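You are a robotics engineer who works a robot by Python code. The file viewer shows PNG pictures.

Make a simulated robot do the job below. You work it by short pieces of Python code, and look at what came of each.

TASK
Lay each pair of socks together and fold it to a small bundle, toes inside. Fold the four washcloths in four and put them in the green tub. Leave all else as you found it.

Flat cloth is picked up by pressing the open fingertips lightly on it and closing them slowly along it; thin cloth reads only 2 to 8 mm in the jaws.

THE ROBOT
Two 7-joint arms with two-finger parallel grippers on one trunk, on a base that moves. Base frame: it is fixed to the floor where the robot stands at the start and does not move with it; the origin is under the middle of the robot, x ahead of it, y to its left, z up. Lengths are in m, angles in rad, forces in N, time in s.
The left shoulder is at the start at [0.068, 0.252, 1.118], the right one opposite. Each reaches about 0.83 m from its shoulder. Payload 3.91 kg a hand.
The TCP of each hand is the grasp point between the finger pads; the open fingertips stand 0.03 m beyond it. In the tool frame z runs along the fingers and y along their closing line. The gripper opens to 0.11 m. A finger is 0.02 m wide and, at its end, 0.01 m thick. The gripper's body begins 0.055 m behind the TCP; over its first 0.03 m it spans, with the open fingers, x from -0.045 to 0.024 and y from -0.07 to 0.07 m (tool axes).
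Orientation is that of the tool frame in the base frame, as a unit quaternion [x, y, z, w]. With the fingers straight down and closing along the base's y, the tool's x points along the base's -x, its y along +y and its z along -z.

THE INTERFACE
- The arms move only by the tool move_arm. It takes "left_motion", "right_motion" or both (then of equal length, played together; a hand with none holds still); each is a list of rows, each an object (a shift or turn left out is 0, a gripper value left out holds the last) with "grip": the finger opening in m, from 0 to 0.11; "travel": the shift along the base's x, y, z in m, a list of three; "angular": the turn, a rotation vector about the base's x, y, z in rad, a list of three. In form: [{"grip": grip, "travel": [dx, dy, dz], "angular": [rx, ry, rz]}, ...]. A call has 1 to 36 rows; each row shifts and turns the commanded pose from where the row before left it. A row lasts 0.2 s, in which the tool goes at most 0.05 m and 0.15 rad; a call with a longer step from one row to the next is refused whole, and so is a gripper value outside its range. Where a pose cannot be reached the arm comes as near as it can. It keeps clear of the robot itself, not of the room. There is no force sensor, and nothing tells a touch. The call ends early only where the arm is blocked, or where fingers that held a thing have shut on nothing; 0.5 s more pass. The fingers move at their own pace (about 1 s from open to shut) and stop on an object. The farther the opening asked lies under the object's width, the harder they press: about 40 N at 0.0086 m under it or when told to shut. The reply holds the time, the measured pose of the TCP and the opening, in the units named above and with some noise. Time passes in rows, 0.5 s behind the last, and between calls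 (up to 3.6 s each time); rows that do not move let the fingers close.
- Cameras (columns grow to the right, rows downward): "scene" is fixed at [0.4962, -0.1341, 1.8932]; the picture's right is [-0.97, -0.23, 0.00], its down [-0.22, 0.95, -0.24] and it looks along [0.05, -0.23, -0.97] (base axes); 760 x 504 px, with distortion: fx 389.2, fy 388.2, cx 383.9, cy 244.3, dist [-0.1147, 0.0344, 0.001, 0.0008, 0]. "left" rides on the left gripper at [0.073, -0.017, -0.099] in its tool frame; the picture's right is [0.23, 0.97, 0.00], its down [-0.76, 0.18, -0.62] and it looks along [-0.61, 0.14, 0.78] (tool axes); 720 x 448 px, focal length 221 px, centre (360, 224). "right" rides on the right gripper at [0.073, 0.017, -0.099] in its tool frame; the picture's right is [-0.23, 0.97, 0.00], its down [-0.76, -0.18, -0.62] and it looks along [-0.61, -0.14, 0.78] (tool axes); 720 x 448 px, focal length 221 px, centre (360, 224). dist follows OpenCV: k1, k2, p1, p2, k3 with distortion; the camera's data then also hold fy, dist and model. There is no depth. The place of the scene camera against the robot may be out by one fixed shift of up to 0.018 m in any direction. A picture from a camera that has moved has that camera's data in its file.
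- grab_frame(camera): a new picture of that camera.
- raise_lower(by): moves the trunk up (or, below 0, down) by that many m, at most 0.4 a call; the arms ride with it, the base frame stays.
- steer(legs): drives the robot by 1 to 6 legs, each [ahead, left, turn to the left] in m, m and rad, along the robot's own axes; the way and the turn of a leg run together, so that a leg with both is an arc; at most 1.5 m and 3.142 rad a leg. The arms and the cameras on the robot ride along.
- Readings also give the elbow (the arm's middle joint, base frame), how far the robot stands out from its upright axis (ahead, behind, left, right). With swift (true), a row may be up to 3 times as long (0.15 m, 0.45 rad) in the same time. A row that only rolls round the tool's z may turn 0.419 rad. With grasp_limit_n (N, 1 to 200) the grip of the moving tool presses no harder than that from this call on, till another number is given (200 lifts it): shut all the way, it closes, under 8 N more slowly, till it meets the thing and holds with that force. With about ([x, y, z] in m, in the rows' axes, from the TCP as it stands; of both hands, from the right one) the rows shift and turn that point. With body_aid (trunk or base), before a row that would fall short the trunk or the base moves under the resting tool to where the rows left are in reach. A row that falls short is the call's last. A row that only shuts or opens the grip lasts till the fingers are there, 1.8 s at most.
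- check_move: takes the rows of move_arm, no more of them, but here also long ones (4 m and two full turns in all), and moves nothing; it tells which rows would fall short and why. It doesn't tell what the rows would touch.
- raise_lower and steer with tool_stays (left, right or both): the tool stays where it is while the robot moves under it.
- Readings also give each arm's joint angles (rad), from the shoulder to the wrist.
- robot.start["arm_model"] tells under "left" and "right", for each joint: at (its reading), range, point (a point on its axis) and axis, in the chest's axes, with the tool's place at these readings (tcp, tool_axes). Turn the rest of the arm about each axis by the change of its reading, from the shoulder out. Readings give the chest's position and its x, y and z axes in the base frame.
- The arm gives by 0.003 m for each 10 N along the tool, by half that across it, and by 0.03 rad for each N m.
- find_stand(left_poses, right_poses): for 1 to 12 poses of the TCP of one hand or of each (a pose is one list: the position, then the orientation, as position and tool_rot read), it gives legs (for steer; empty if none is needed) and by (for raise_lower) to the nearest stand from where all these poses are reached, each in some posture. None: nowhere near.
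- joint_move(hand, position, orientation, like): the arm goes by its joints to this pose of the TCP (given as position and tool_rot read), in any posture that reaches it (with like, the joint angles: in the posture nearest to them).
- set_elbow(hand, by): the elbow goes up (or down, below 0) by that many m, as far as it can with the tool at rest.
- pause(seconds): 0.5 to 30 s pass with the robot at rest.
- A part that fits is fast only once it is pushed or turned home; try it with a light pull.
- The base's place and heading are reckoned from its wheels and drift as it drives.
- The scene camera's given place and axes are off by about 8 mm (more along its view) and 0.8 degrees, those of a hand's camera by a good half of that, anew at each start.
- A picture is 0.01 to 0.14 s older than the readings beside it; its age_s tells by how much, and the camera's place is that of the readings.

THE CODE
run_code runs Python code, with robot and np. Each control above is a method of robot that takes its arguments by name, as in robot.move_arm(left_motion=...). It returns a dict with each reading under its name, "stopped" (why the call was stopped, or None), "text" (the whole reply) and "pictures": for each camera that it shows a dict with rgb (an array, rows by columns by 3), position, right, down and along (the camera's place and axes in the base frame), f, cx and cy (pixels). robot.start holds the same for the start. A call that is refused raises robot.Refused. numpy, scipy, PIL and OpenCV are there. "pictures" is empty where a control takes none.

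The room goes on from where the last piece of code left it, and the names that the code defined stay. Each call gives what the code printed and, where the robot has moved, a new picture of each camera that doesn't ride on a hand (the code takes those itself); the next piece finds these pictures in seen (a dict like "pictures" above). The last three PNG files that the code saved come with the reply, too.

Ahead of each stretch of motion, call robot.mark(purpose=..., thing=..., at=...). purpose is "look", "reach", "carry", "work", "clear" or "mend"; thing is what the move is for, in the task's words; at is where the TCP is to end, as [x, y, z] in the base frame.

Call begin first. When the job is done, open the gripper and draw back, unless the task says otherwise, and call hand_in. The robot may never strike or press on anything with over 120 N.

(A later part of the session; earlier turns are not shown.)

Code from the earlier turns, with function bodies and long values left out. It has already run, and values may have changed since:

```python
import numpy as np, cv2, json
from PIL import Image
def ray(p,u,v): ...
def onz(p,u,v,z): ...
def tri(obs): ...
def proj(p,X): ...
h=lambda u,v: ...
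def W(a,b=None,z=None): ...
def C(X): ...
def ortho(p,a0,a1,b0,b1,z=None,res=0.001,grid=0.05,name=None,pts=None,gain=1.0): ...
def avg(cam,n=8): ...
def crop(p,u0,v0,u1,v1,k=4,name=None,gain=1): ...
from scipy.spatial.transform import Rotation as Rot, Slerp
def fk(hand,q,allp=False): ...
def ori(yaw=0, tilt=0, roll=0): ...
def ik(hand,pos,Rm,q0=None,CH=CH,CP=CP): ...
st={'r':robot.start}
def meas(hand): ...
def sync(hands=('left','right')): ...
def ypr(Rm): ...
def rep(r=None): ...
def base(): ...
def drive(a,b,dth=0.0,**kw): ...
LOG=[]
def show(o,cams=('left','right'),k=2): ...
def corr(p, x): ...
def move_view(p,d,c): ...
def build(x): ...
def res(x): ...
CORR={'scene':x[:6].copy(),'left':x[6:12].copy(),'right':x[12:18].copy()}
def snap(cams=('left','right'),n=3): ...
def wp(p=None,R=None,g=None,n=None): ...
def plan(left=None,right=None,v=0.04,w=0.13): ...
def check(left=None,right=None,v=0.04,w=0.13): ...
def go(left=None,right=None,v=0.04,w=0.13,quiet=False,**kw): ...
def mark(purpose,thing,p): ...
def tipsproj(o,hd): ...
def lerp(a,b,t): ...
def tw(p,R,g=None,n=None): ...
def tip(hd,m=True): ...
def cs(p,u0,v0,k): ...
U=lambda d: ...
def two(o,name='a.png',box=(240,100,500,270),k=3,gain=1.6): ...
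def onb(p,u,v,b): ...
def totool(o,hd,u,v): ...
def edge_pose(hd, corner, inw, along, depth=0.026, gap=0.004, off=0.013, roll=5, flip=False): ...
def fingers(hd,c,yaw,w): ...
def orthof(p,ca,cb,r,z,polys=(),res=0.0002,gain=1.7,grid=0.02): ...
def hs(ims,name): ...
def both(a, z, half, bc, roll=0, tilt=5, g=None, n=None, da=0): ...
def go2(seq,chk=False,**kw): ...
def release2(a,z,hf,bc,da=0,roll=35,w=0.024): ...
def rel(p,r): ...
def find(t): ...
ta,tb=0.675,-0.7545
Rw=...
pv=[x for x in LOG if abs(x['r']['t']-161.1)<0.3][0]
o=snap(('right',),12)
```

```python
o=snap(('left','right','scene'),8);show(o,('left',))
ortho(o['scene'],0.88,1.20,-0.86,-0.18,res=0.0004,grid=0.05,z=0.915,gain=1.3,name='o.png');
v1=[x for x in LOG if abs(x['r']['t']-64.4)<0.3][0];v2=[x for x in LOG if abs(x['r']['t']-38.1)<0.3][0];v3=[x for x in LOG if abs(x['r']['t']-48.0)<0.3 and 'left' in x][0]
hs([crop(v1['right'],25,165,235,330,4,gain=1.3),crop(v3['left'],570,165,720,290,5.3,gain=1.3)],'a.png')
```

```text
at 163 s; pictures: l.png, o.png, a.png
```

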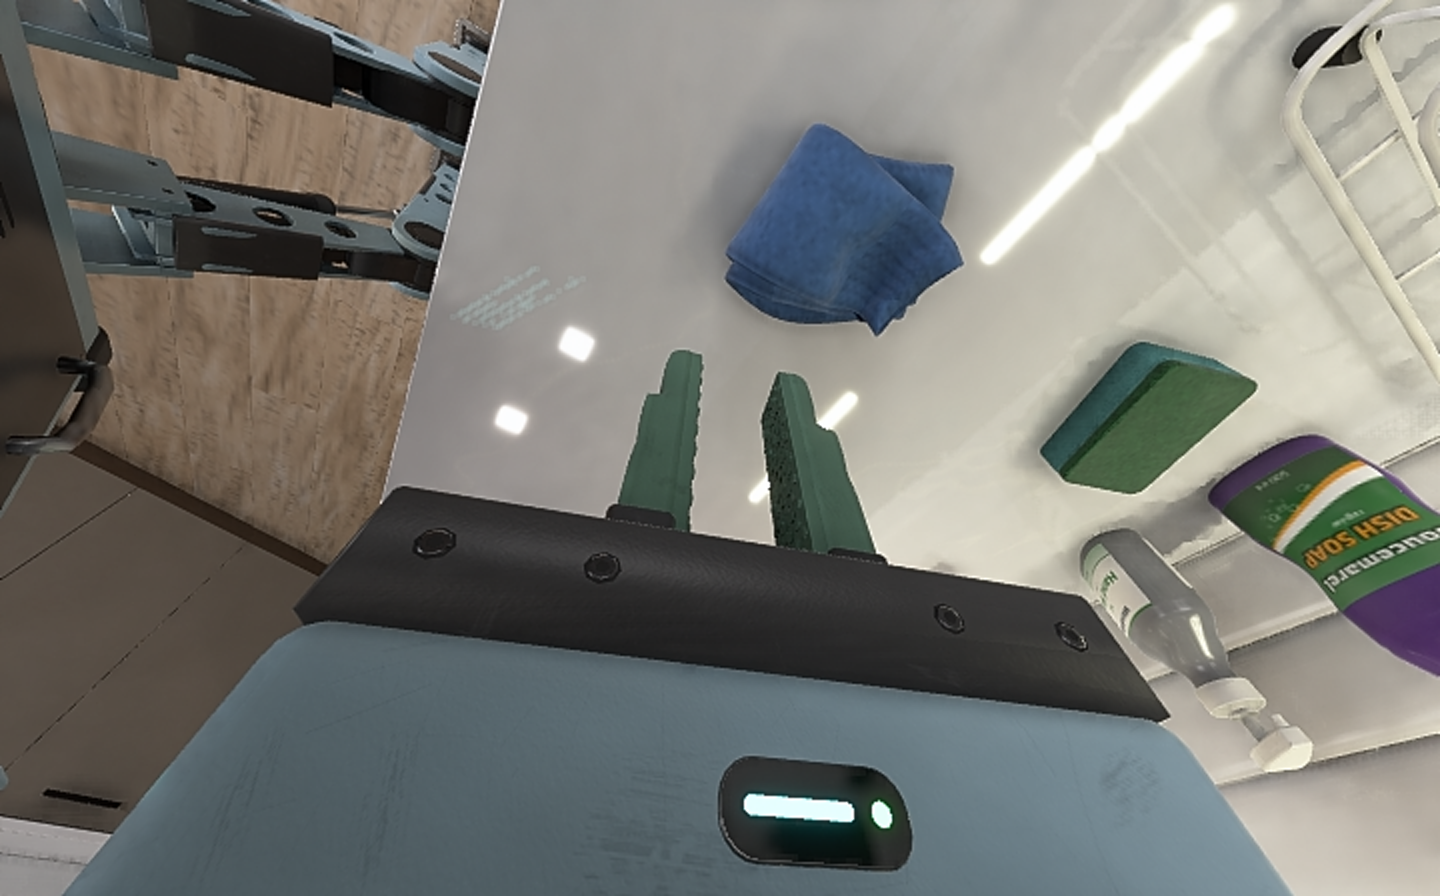

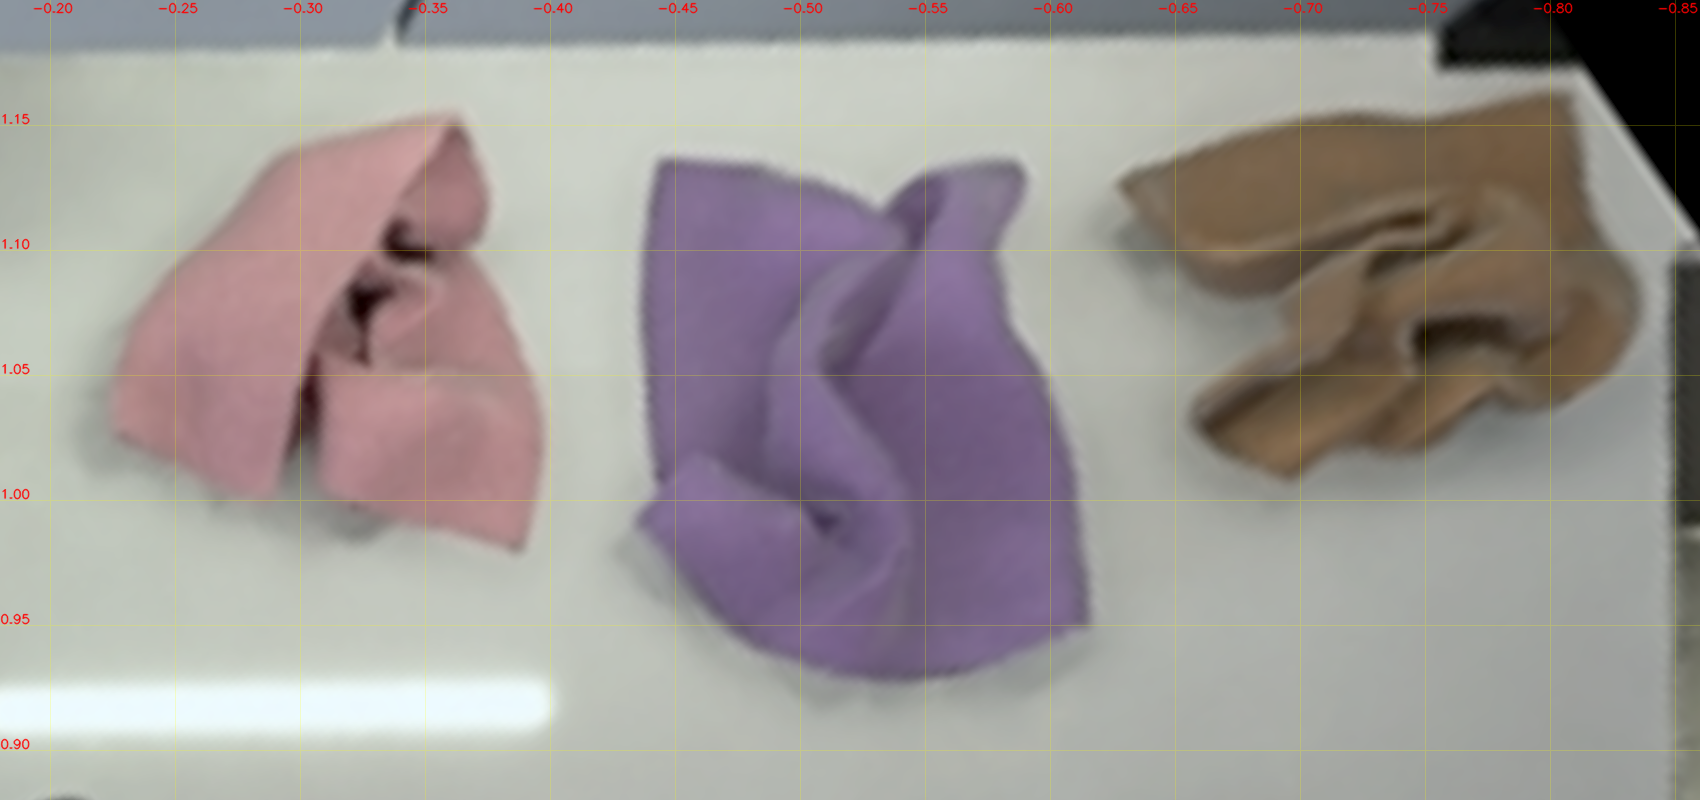

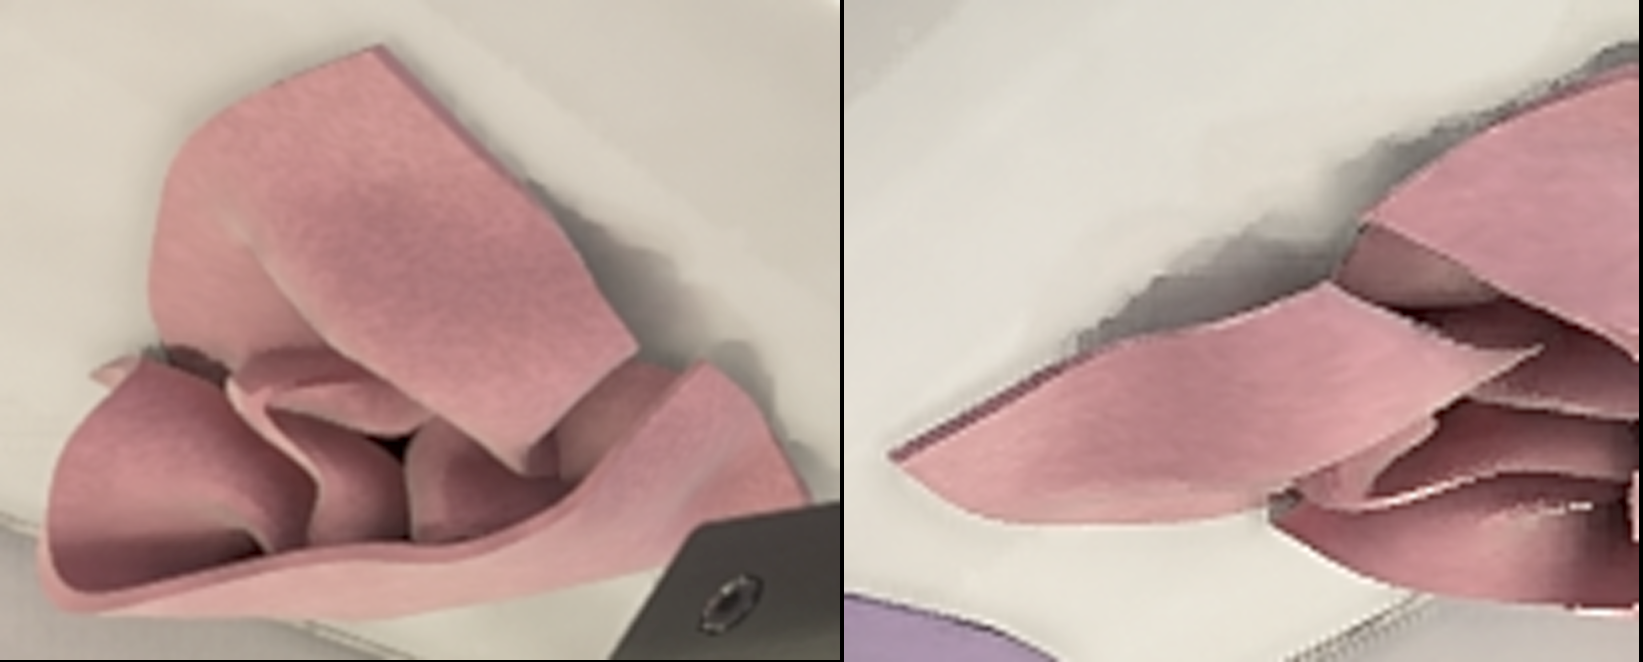

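```python
A=np.array([0.977,-0.397])
mark('reach','pink washcloth',[*A,0.945])
Rw=[tw([0.78,-0.60,1.04],ori(-2,6,1),0.034),tw([0.955,-0.392,0.985],ori(-8,20,3),0.031)]
check(right=Rw+[tw([0.998,-0.387,0.917],ori(-8,20,3))])
go(right=Rw)
o=snap(('right',),3);show(o,('right',))
Image.fromarray(orthof(o['right'],1.02,-0.35,0.10,0.915,res=0.00025,gain=1.2)).save('o.png')
```

```text
14 rows: every row is in reach
t 166.0 stopped None
  left [ 0.7    -0.1207  1.0702] [-70.   -0.1   0.1] w 0.0238 err [-0.     -0.0007  0.0002] q [ 2.49  0.95 -1.65  2.05  1.92 -1.7  -0.13]
  right [ 0.9438 -0.3924  1.0143] [-7.9 19.9  2.8] w 0.0308 err [-0.0009 -0.0003  0.0011] q [ 2.31  0.1  -1.8   1.06  1.6  -1.32  1.12]
at 166 s; pictures: scene, r.png, o.png
```

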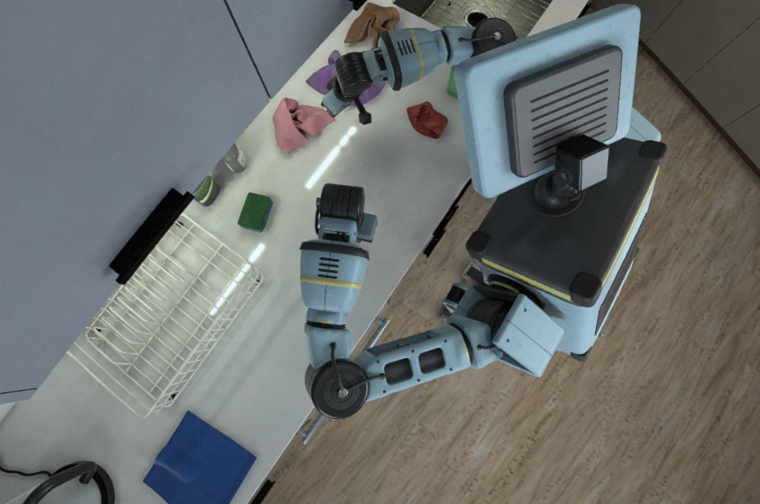

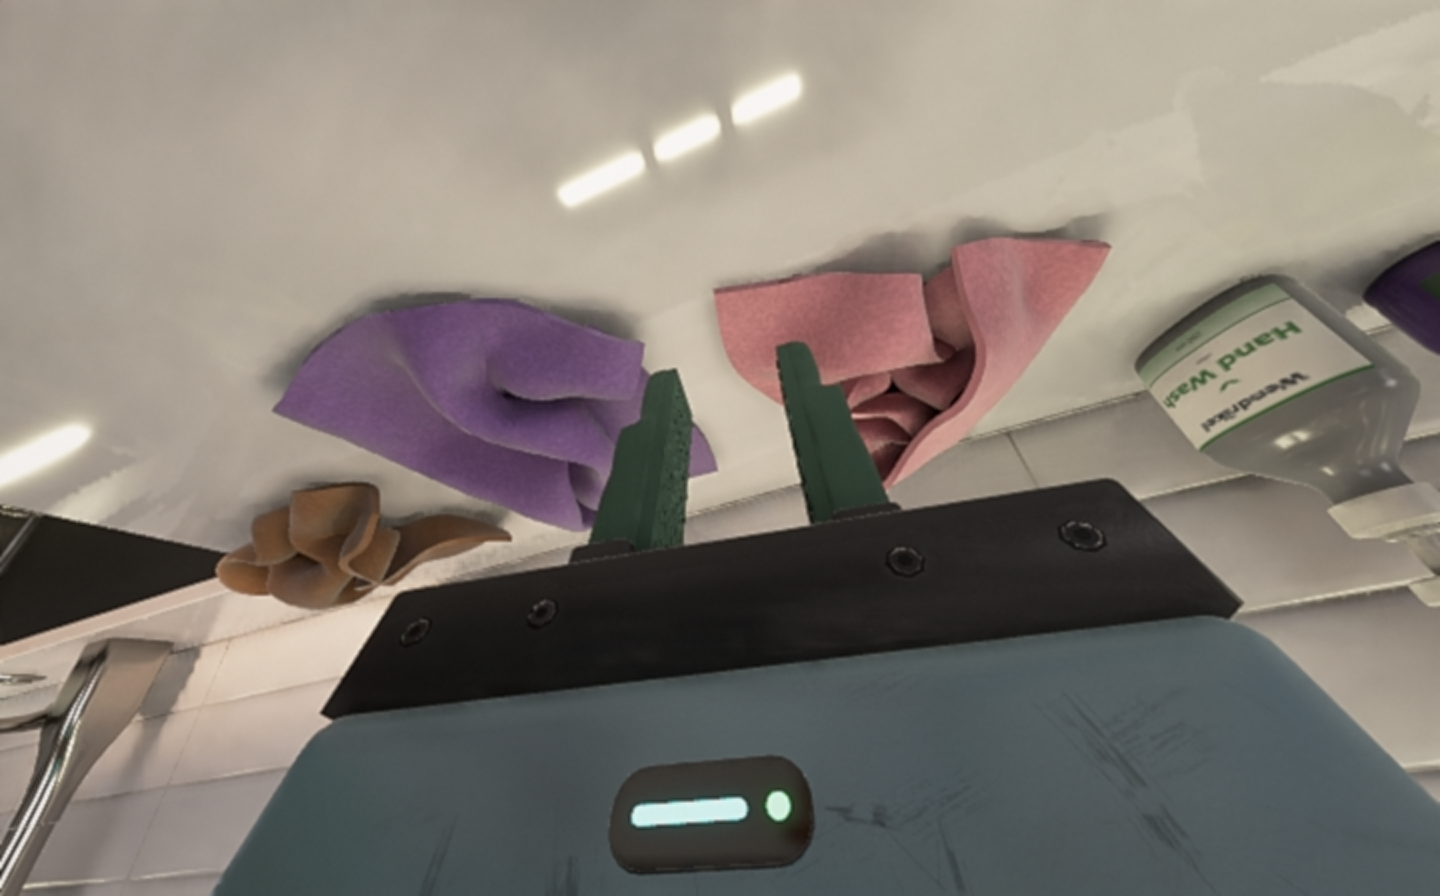

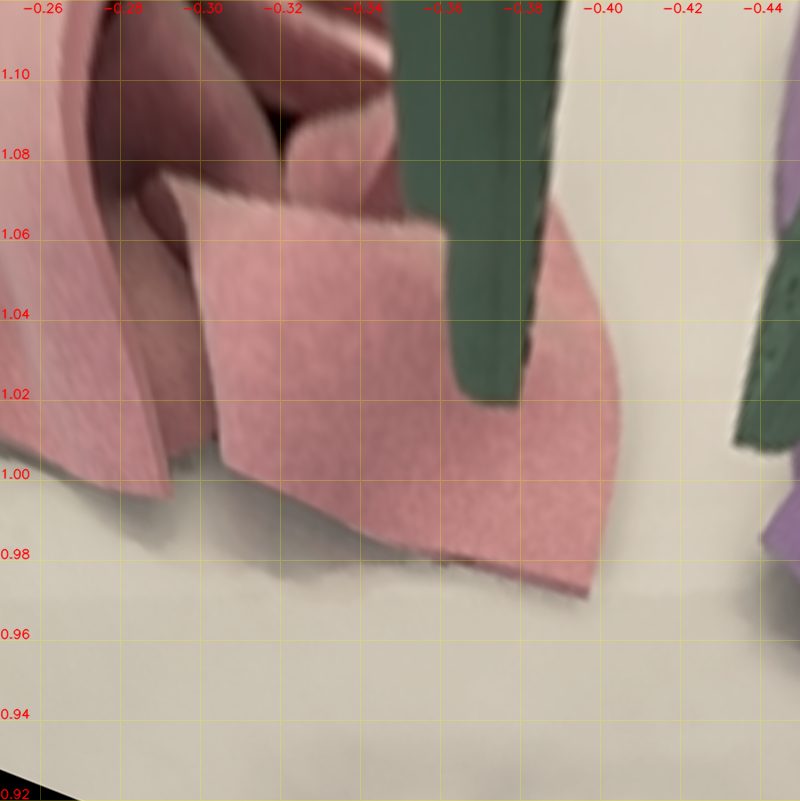

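```python
A=np.array([0.973,-0.397])
c0,y0,r0,w0=edge_pose('right',A,78,-12,depth=0.028,gap=0.004,off=0.018,roll=3,flip=True)
R0=ori(y0,15,r0);print(c0,y0,r0,w0)
Rw=[tw([*(c0-[0.005,0]),0.94],R0,n=2),tw([*c0,0.9125],R0,n=3)]
check(right=Rw)
go(right=Rw);print(tip('right'))
oa=snap(('right',),2)
go(right=[tw([*(c0+0.004*U(78)),0.9125],R0,0.0,n=7),wp(n=2)],quiet=True);print(tip('right'),st['r']['right_width'])
ob=snap(('right',),2)
hs([crop(x['right'],270,110,470,260,4,gain=1.2) for x in(oa,ob)],'a.png')
```

```text
[ 0.9931 -0.389 ] -12 3 0.032
5 rows: every row is in reach
t 167.5 stopped None
  left [ 0.6998 -0.1202  1.0702] [-70.   -0.1   0.1] w 0.0238 err [-0.0002 -0.0002  0.0002] q [ 2.49  0.95 -1.65  2.05  1.92 -1.7  -0.13]
  right [ 0.9855 -0.3892  0.9444] [-12.   15.3   3.2] w 0.0306 err [ 0.0003 -0.0003  0.003 ] q [ 2.13 -0.1  -1.77  0.57  1.61 -1.31  0.91]
[ 0.9936 -0.3892  0.9155]
[ 0.9941 -0.3856  0.9159] 0.0025
at 171 s; pictures: scene, a.png
```

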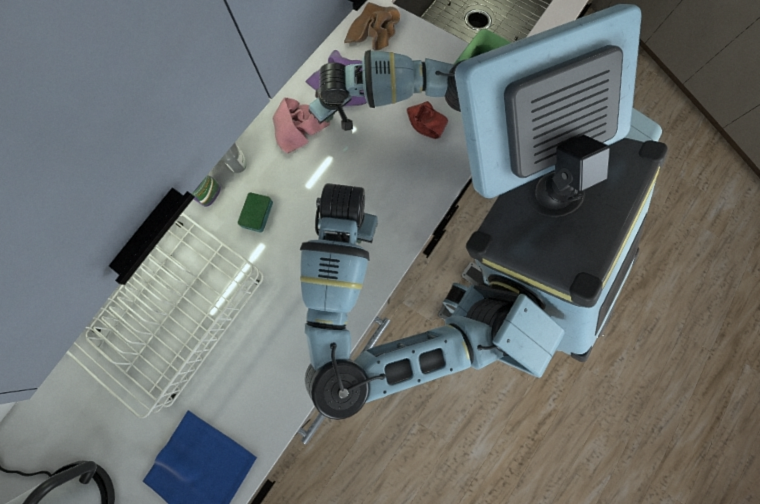

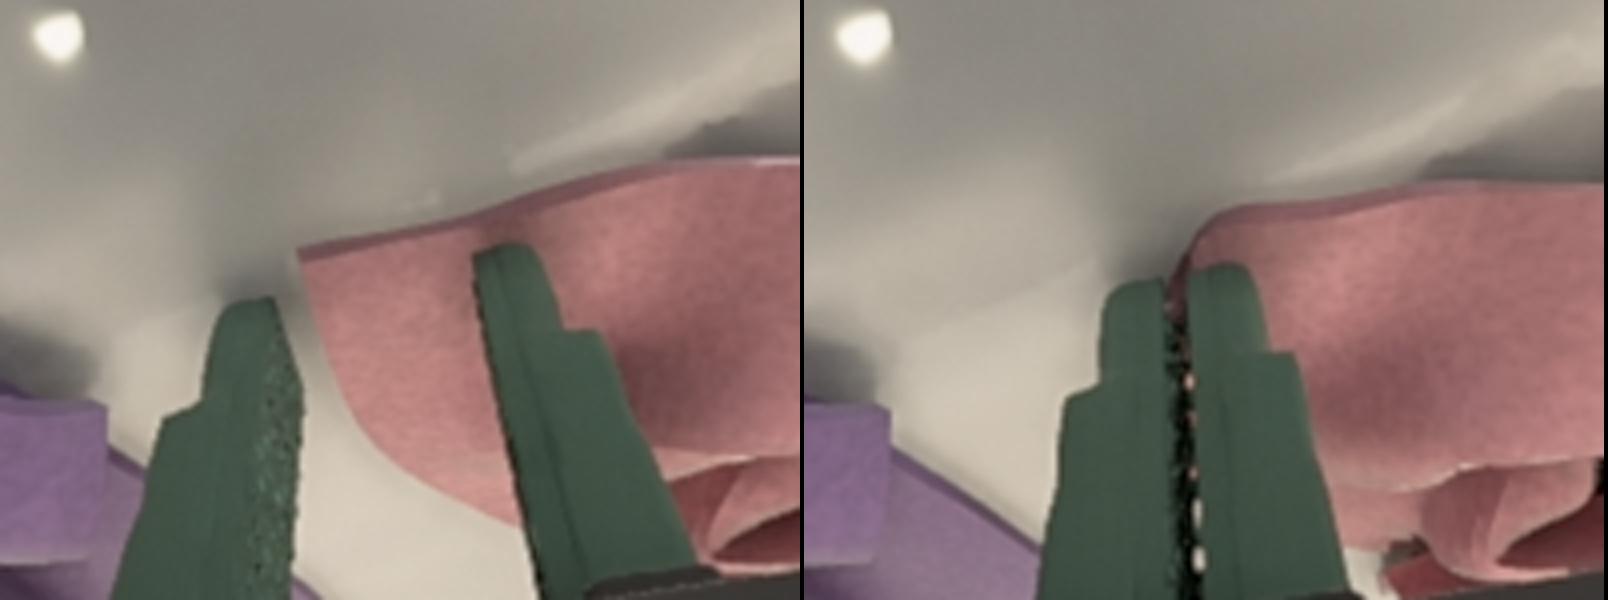

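```python
mark('carry','pink washcloth',[0.76,-0.36,1.27])
Rw=[tw([0.975,-0.375,0.955],ori(-8,16,2),n=2),tw([0.89,-0.35,1.06],ori(8,20,0)),tw([0.80,-0.345,1.17],ori(30,24,0)),tw([0.78,-0.345,1.25],ori(45,26,-5))]
check(right=Rw)
go(right=Rw)
o=snap(('right','left','scene'),1);show(o);crop(o['scene'],300,60,460,220,6,'a.png',1.2);
```

```text
13 rows: every row is in reach
t 174.3 stopped None
  left [ 0.7001 -0.1201  1.0701] [-70.   -0.1   0.1] w 0.0238 err [ 0.0001 -0.0001  0.0001] q [ 2.5   0.95 -1.65  2.05  1.92 -1.7  -0.13]
  right [ 0.7683 -0.3526  1.2774] [44.8 26.1 -4.9] w 0.0023 err [-0.0006 -0.0001  0.0005] q [ 2.71  0.23 -1.43  1.4   1.87 -1.58  0.53]
at 176 s; pictures: scene, l.png, r.png, a.png
```

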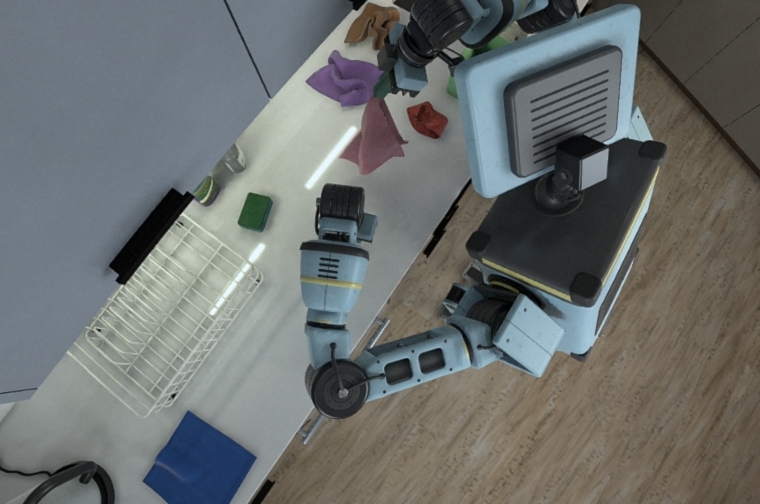

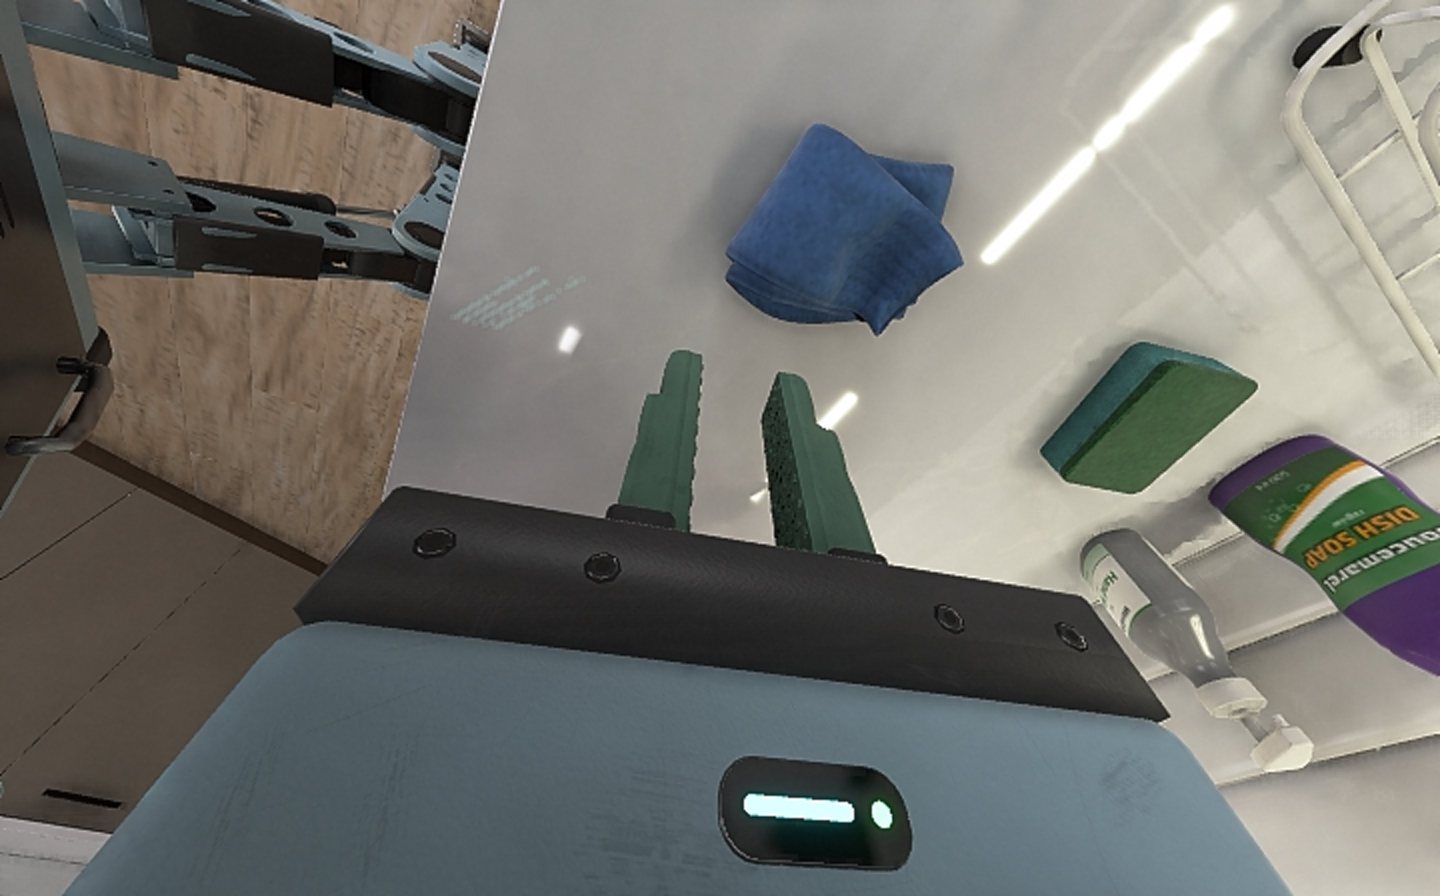

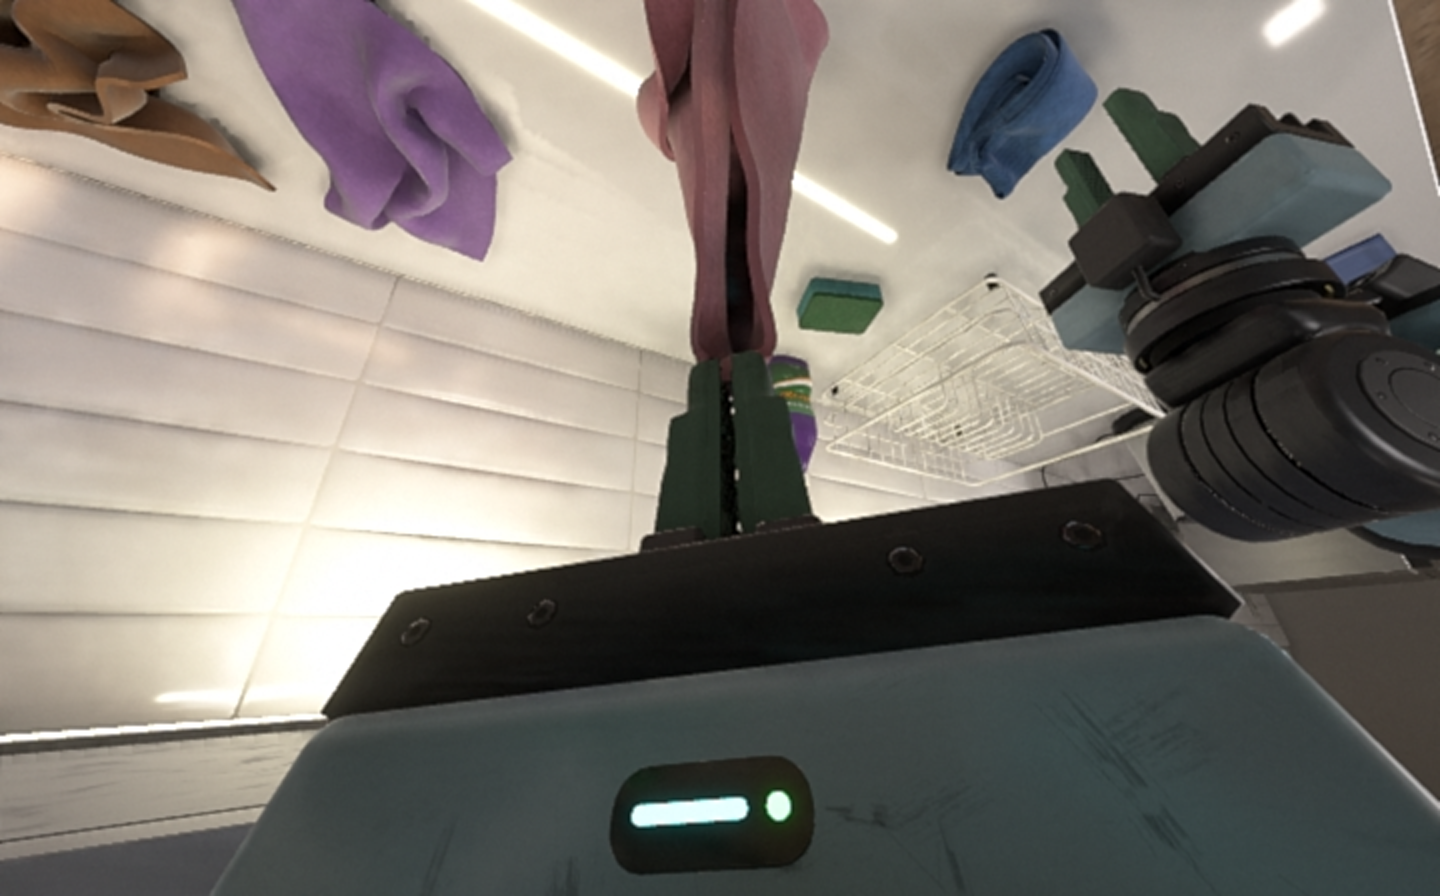

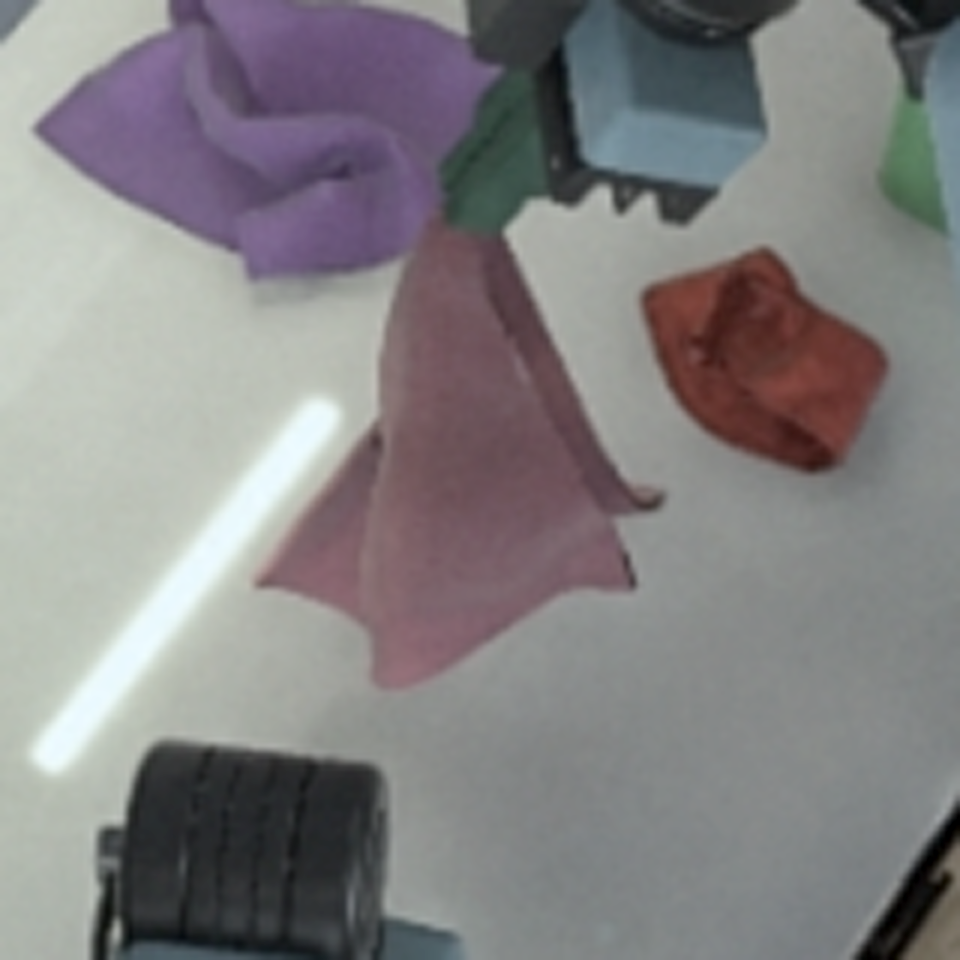

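```python
# scene camera against the drifted odometry frame
pv=[x for x in LOG if abs(x['r']['t']-166.0)<0.3][0]
def reg(pairs):
    Pm=np.array([p[0] for p in pairs]);Q=np.array([p[1] for p in pairs]);pm,qm=Pm.mean(0),Q.mean(0)
    Hh=(Pm-pm).T@(Q-qm);th=np.arctan2(Hh[0,1]-Hh[1,0],Hh[0,0]+Hh[1,1]);return th,pm,qm-pm
lv=o['left']
pairs=[((0.9824,-0.3903),(0.973,-0.397)),((0.682,-0.746),(0.675,-0.7545)),((0.9491,-0.6131),C(onz(pv['right'],*h(274,410),0.914))[:2]),((1.1353,-0.4452),C(onz(pv['right'],*h(717,470),0.914))[:2]),((0.763,-0.010),C(onz(lv,*h(953,165),0.922))[:2])]
for p in pairs:print(p[0],np.array(p[1])-p[0])
SH=np.array([-0.007,-0.007])
def snap(cams=('left','right'),n=3):
    out={}
    for c in cams:
        p=avg(c,n);out[c]=corr(p,CORR[c])
        if c=='scene': out[c]['position']=out[c]['position']+W(SH[0],SH[1],0)
    out['r']=st['r'];LOG.append(out);return out
o=snap(('scene','right'),3)
def onsphere(p,u,v,c,rad):
    o_,d=ray(p,u,v);o_=C(o_);d=C(d);b=d@(o_-c);q=b*b-((o_-c)@(o_-c)-rad*rad);return o_+d*(-b+np.sqrt(max(q,0)))
f=cs(o['scene'],300,60,6)
for uv,rad in[((635,588),0.232),((660,495),0.232),((255,583),0.33)]:print(onsphere(*f(*uv),tip('right'),rad))
print(tip('right'))
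crop(o['scene'],300,60,460,220,6,'a.png',1.2);
```

```text
(0.9824, -0.3903) [-0.0094 -0.0067]
(0.682, -0.746) [-0.007  -0.0085]
(0.9491, -0.6131) [-0.007 -0.018]
(1.1353, -0.4452) [-0.0084 -0.0075]
(0.763, -0.01) [-0.0052 -0.0064]
[ 0.7092 -0.3572  1.0297]
[ 0.7243 -0.398   1.0315]
[ 0.8748 -0.3024  0.9375]
[ 0.7794 -0.3451  1.2505]
at 179 s; pictures: a.png
```

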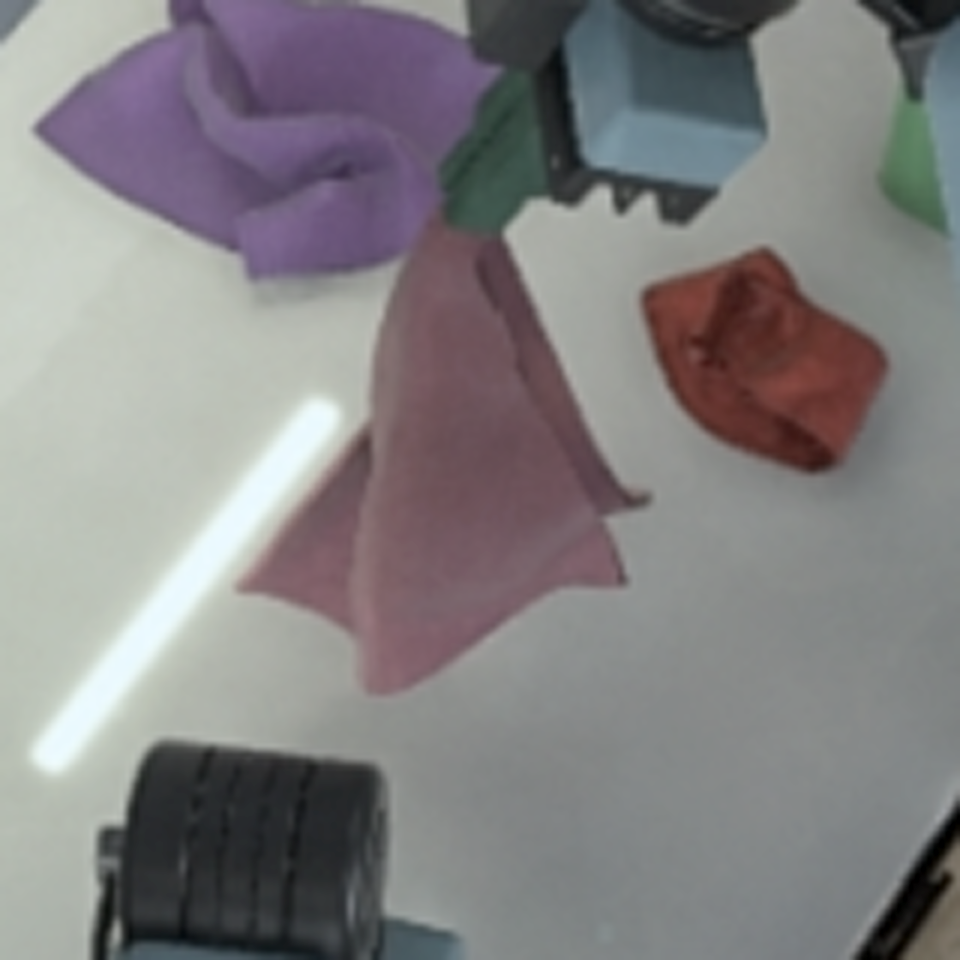

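```python
mark('reach','pink washcloth',[0.745,-0.26,1.05])
Rw=[tw([0.775,-0.37,1.265],ori(-35,4,24),n=12)]
Lw=[tw([0.715,-0.205,1.07],ori(-70,55,0),0.03)]
check(Lw,Rw)
go(Lw,Rw)
robot.pause(seconds=1.5)
o=snap(('left','scene'),1);show(o,('left',));crop(o['scene'],300,60,460,220,6,'a.png',1.2);
```

```text
12 rows: every row is in reach
t 182.1 stopped None
  left [ 0.7068 -0.1818  1.087 ] [-70.   55.2   0.3] w 0.0296 err [ 0.0002  0.0002 -0.0002] q [ 2.2   1.3  -1.46  2.24  2.05 -0.81 -0.37]
  right [ 0.7662 -0.3795  1.2936] [-34.8   3.8  23.8] w 0.0023 err [-0.0002 -0.0006  0.0013] q [ 2.72  0.29 -1.42  1.36  1.99 -1.61  1.82]
at 184 s; pictures: scene, l.png, a.png
```

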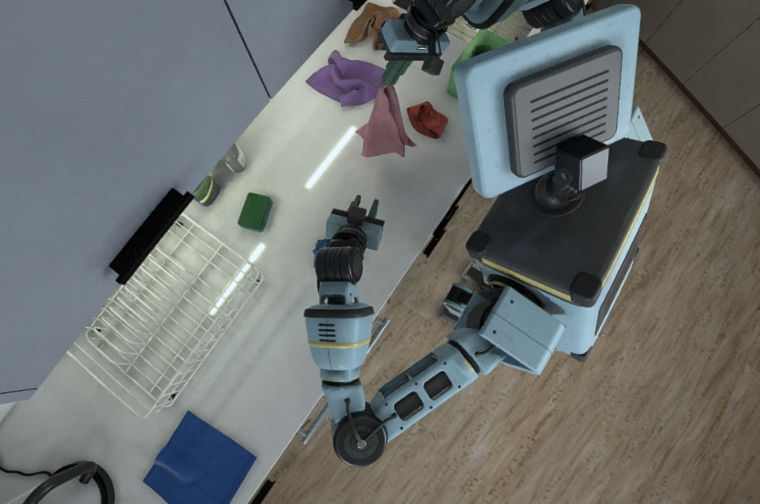

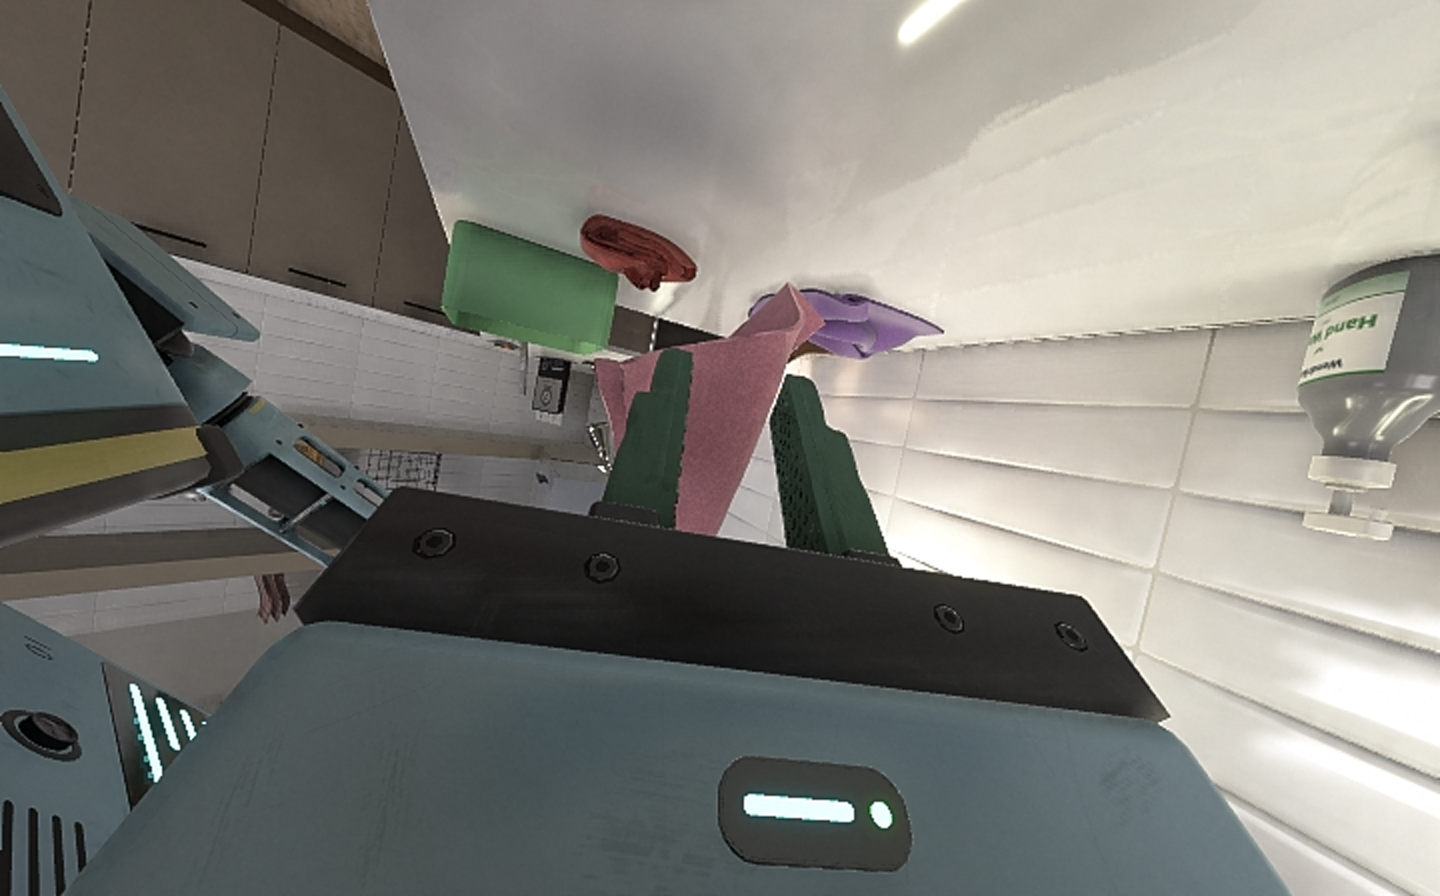

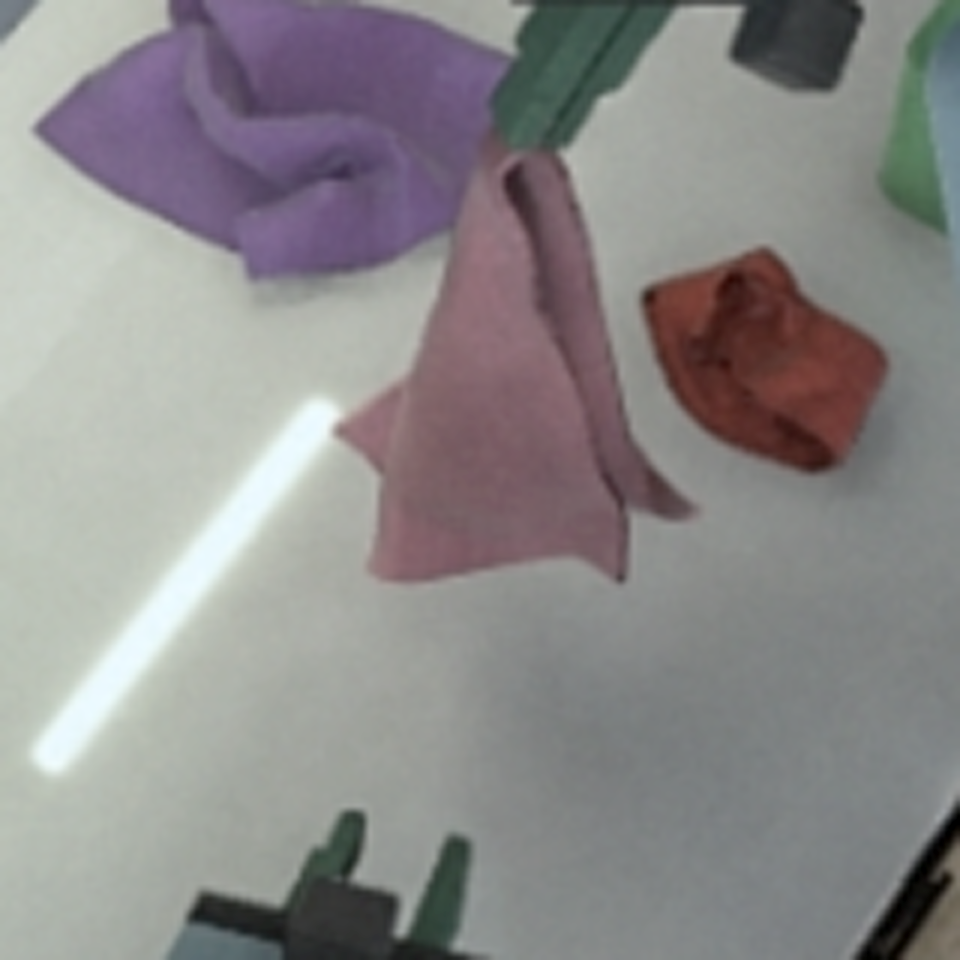

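```python
ims=[];ims2=[]
for i in range(4):
    o=snap(('left','scene'),1);ims.append(crop(o['left'],280,130,430,280,3,gain=1.3));ims2.append(crop(o['scene'],345,70,435,170,5,gain=1.2))
hs(ims,'a.png');hs(ims2,'b.png')
```

```text
at 184 s; pictures: a.png, b.png
```

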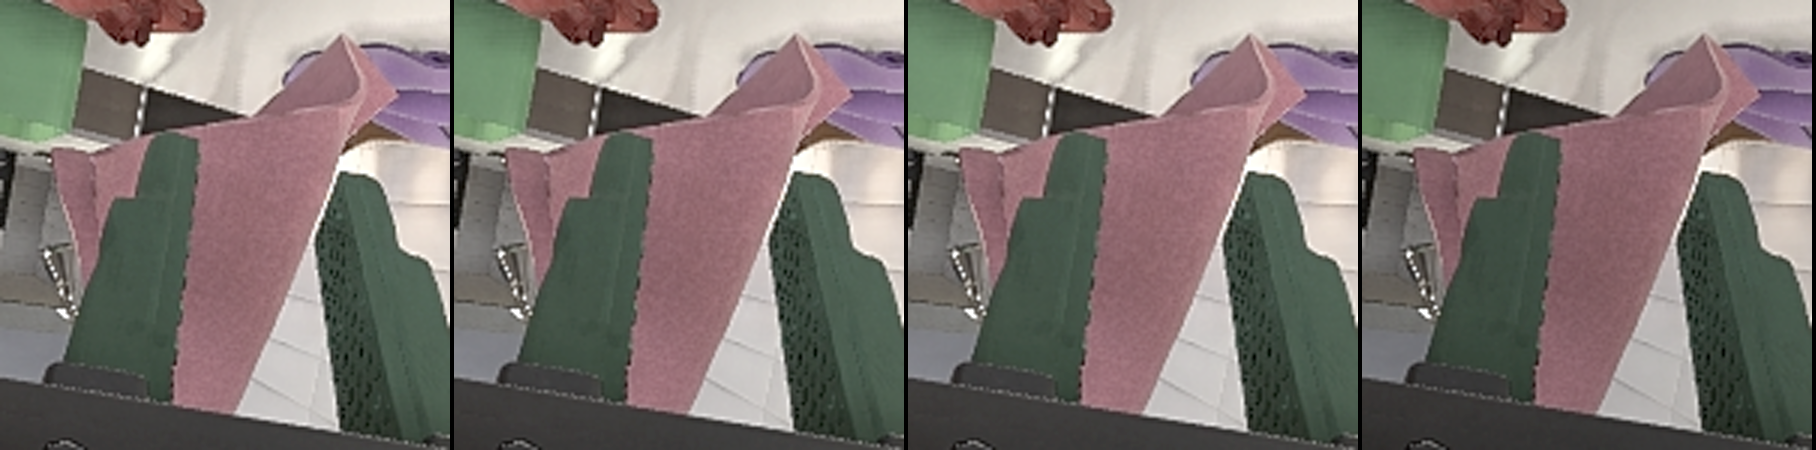

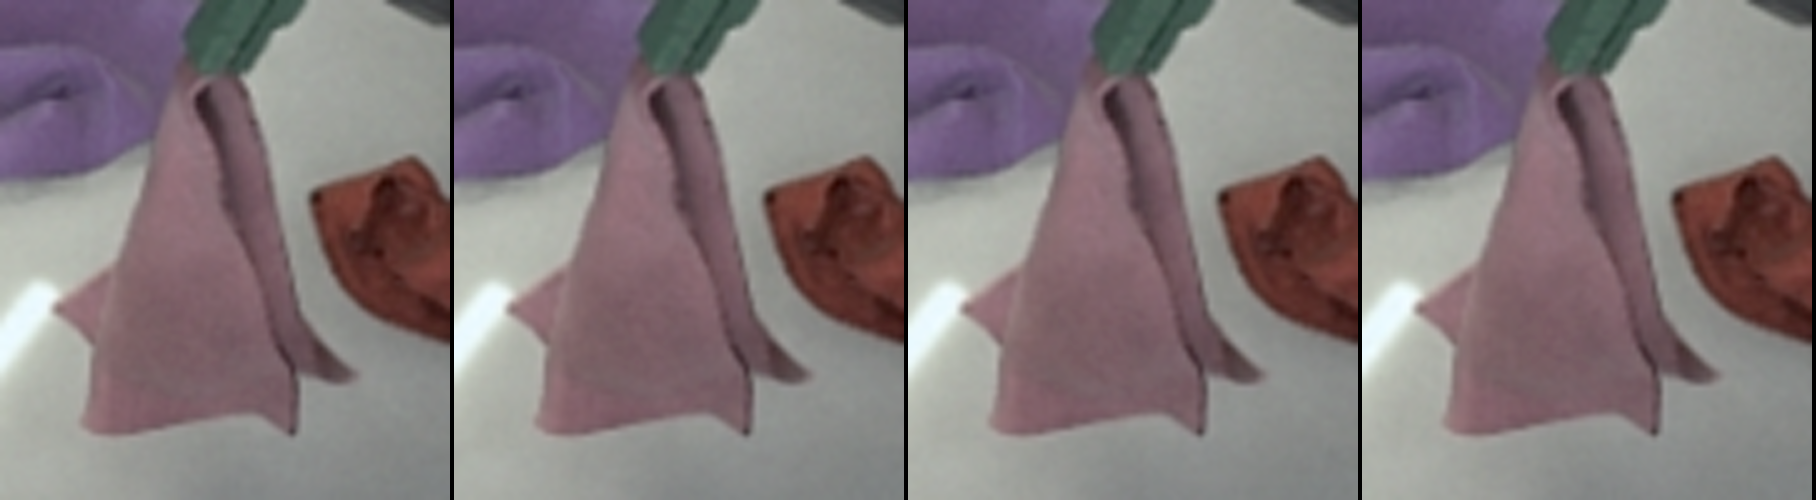

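```python
fs=cs(o['scene'],345,70,5);fl=cs(o['left'],280,130,3)
def T2(a,b):
    X,e=tri([a,b]);return C(X),e[0]
print('C',T2(fs(293,435),fl(92,157)));print('D',T2(fs(357,376),fl(52,150)));print('B',T2(fs(54,307),fl(398,92)));print('fold',T2(fs(85,428),fl(355,105)))
# points on the edges leaving C, by their distance from the grasp
Cc=T2(fs(293,435),fl(92,157))[0]
print('edge AC',onsphere(*fs(297,372),tip('right'),np.linalg.norm(Cc-tip('right'))-0.03), np.linalg.norm(Cc-tip('right')))
print('edge CB',T2(fs(255,414),fl(135,140)))
crop(o['left'],285,165,345,245,12,'a.png',1.3);
```

```text
C (array([ 0.7099, -0.3444,  1.0557]), 0.0011)
D (array([ 0.7027, -0.3901,  1.0526]), 0.0007)
B (array([ 0.8763, -0.3696,  0.9776]), 0.0007)
fold (array([ 0.8082, -0.3082,  1.0108]), 0.0)
edge AC [ 0.7188 -0.3606  1.083 ] 0.2217801294198819
edge CB (array([ 0.731 , -0.3491,  1.0442]), 0.0021)
at 184 s; pictures: a.png
```

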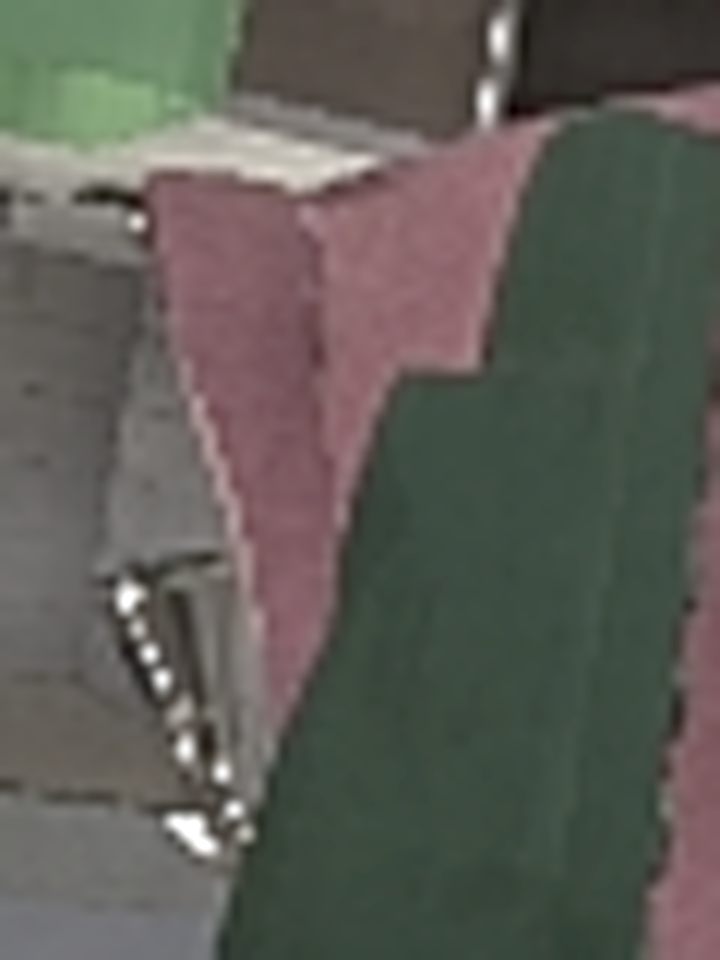

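```python
def oriz(yaw,lean,lh):
    # hand turned to yaw, then fingers swung by lean (deg) towards heading lh
    ax=np.array([*U(lh-90),0]);return Rot.from_rotvec(ax*np.radians(lean)).as_matrix()@ori(yaw)
print(oriz(0,20,0)[:,2],ypr(oriz(-35,24,45)))
Rw=[tw([0.81,-0.39,1.265],oriz(-68,24,40),n=7)]
Lw=[tw([0.712,-0.292,1.095],ori(-45,58,0),0.036)]
check(Lw,Rw)
go(Lw,Rw)
rep(robot.pause(seconds=2.5))
o=snap(('left','scene'),1);hs([crop(o['left'],260,110,470,280,4.5,gain=1.3),crop(o['scene'],330,60,450,190,6,gain=1.2)],'a.png')
```

```text
[ 0.342   0.     -0.9397] [-35.8   4.1  23.7]
7 rows: every row is in reach
t 186.6 stopped None
  left [ 0.6939 -0.274   1.1101] [-44.7  58.1  -0.5] w 0.0357 err [-0.0001 -0.     -0.0008] q [ 2.4   1.   -1.54  2.5   1.15 -0.9   0.99]
  right [ 0.8002 -0.3986  1.2932] [-66.5  -7.   23. ] w 0.0023 err [-0.0004 -0.0008  0.0008] q [ 2.74  0.29 -1.49  1.27  1.97 -1.61  2.29]
t 189.4 stopped None
  left [ 0.694  -0.274   1.1101] [-44.7  58.1  -0.5] w 0.0357 err [ 0.      0.     -0.0008] q [ 2.4   1.   -1.54  2.5   1.15 -0.9   0.99]
  right [ 0.8002 -0.3987  1.2931] [-66.5  -7.   23. ] w 0.0023 err [-0.0004 -0.0009  0.0007] q [ 2.74  0.29 -1.49  1.27  1.97 -1.61  2.29]
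at 190 s; pictures: scene, a.png
```

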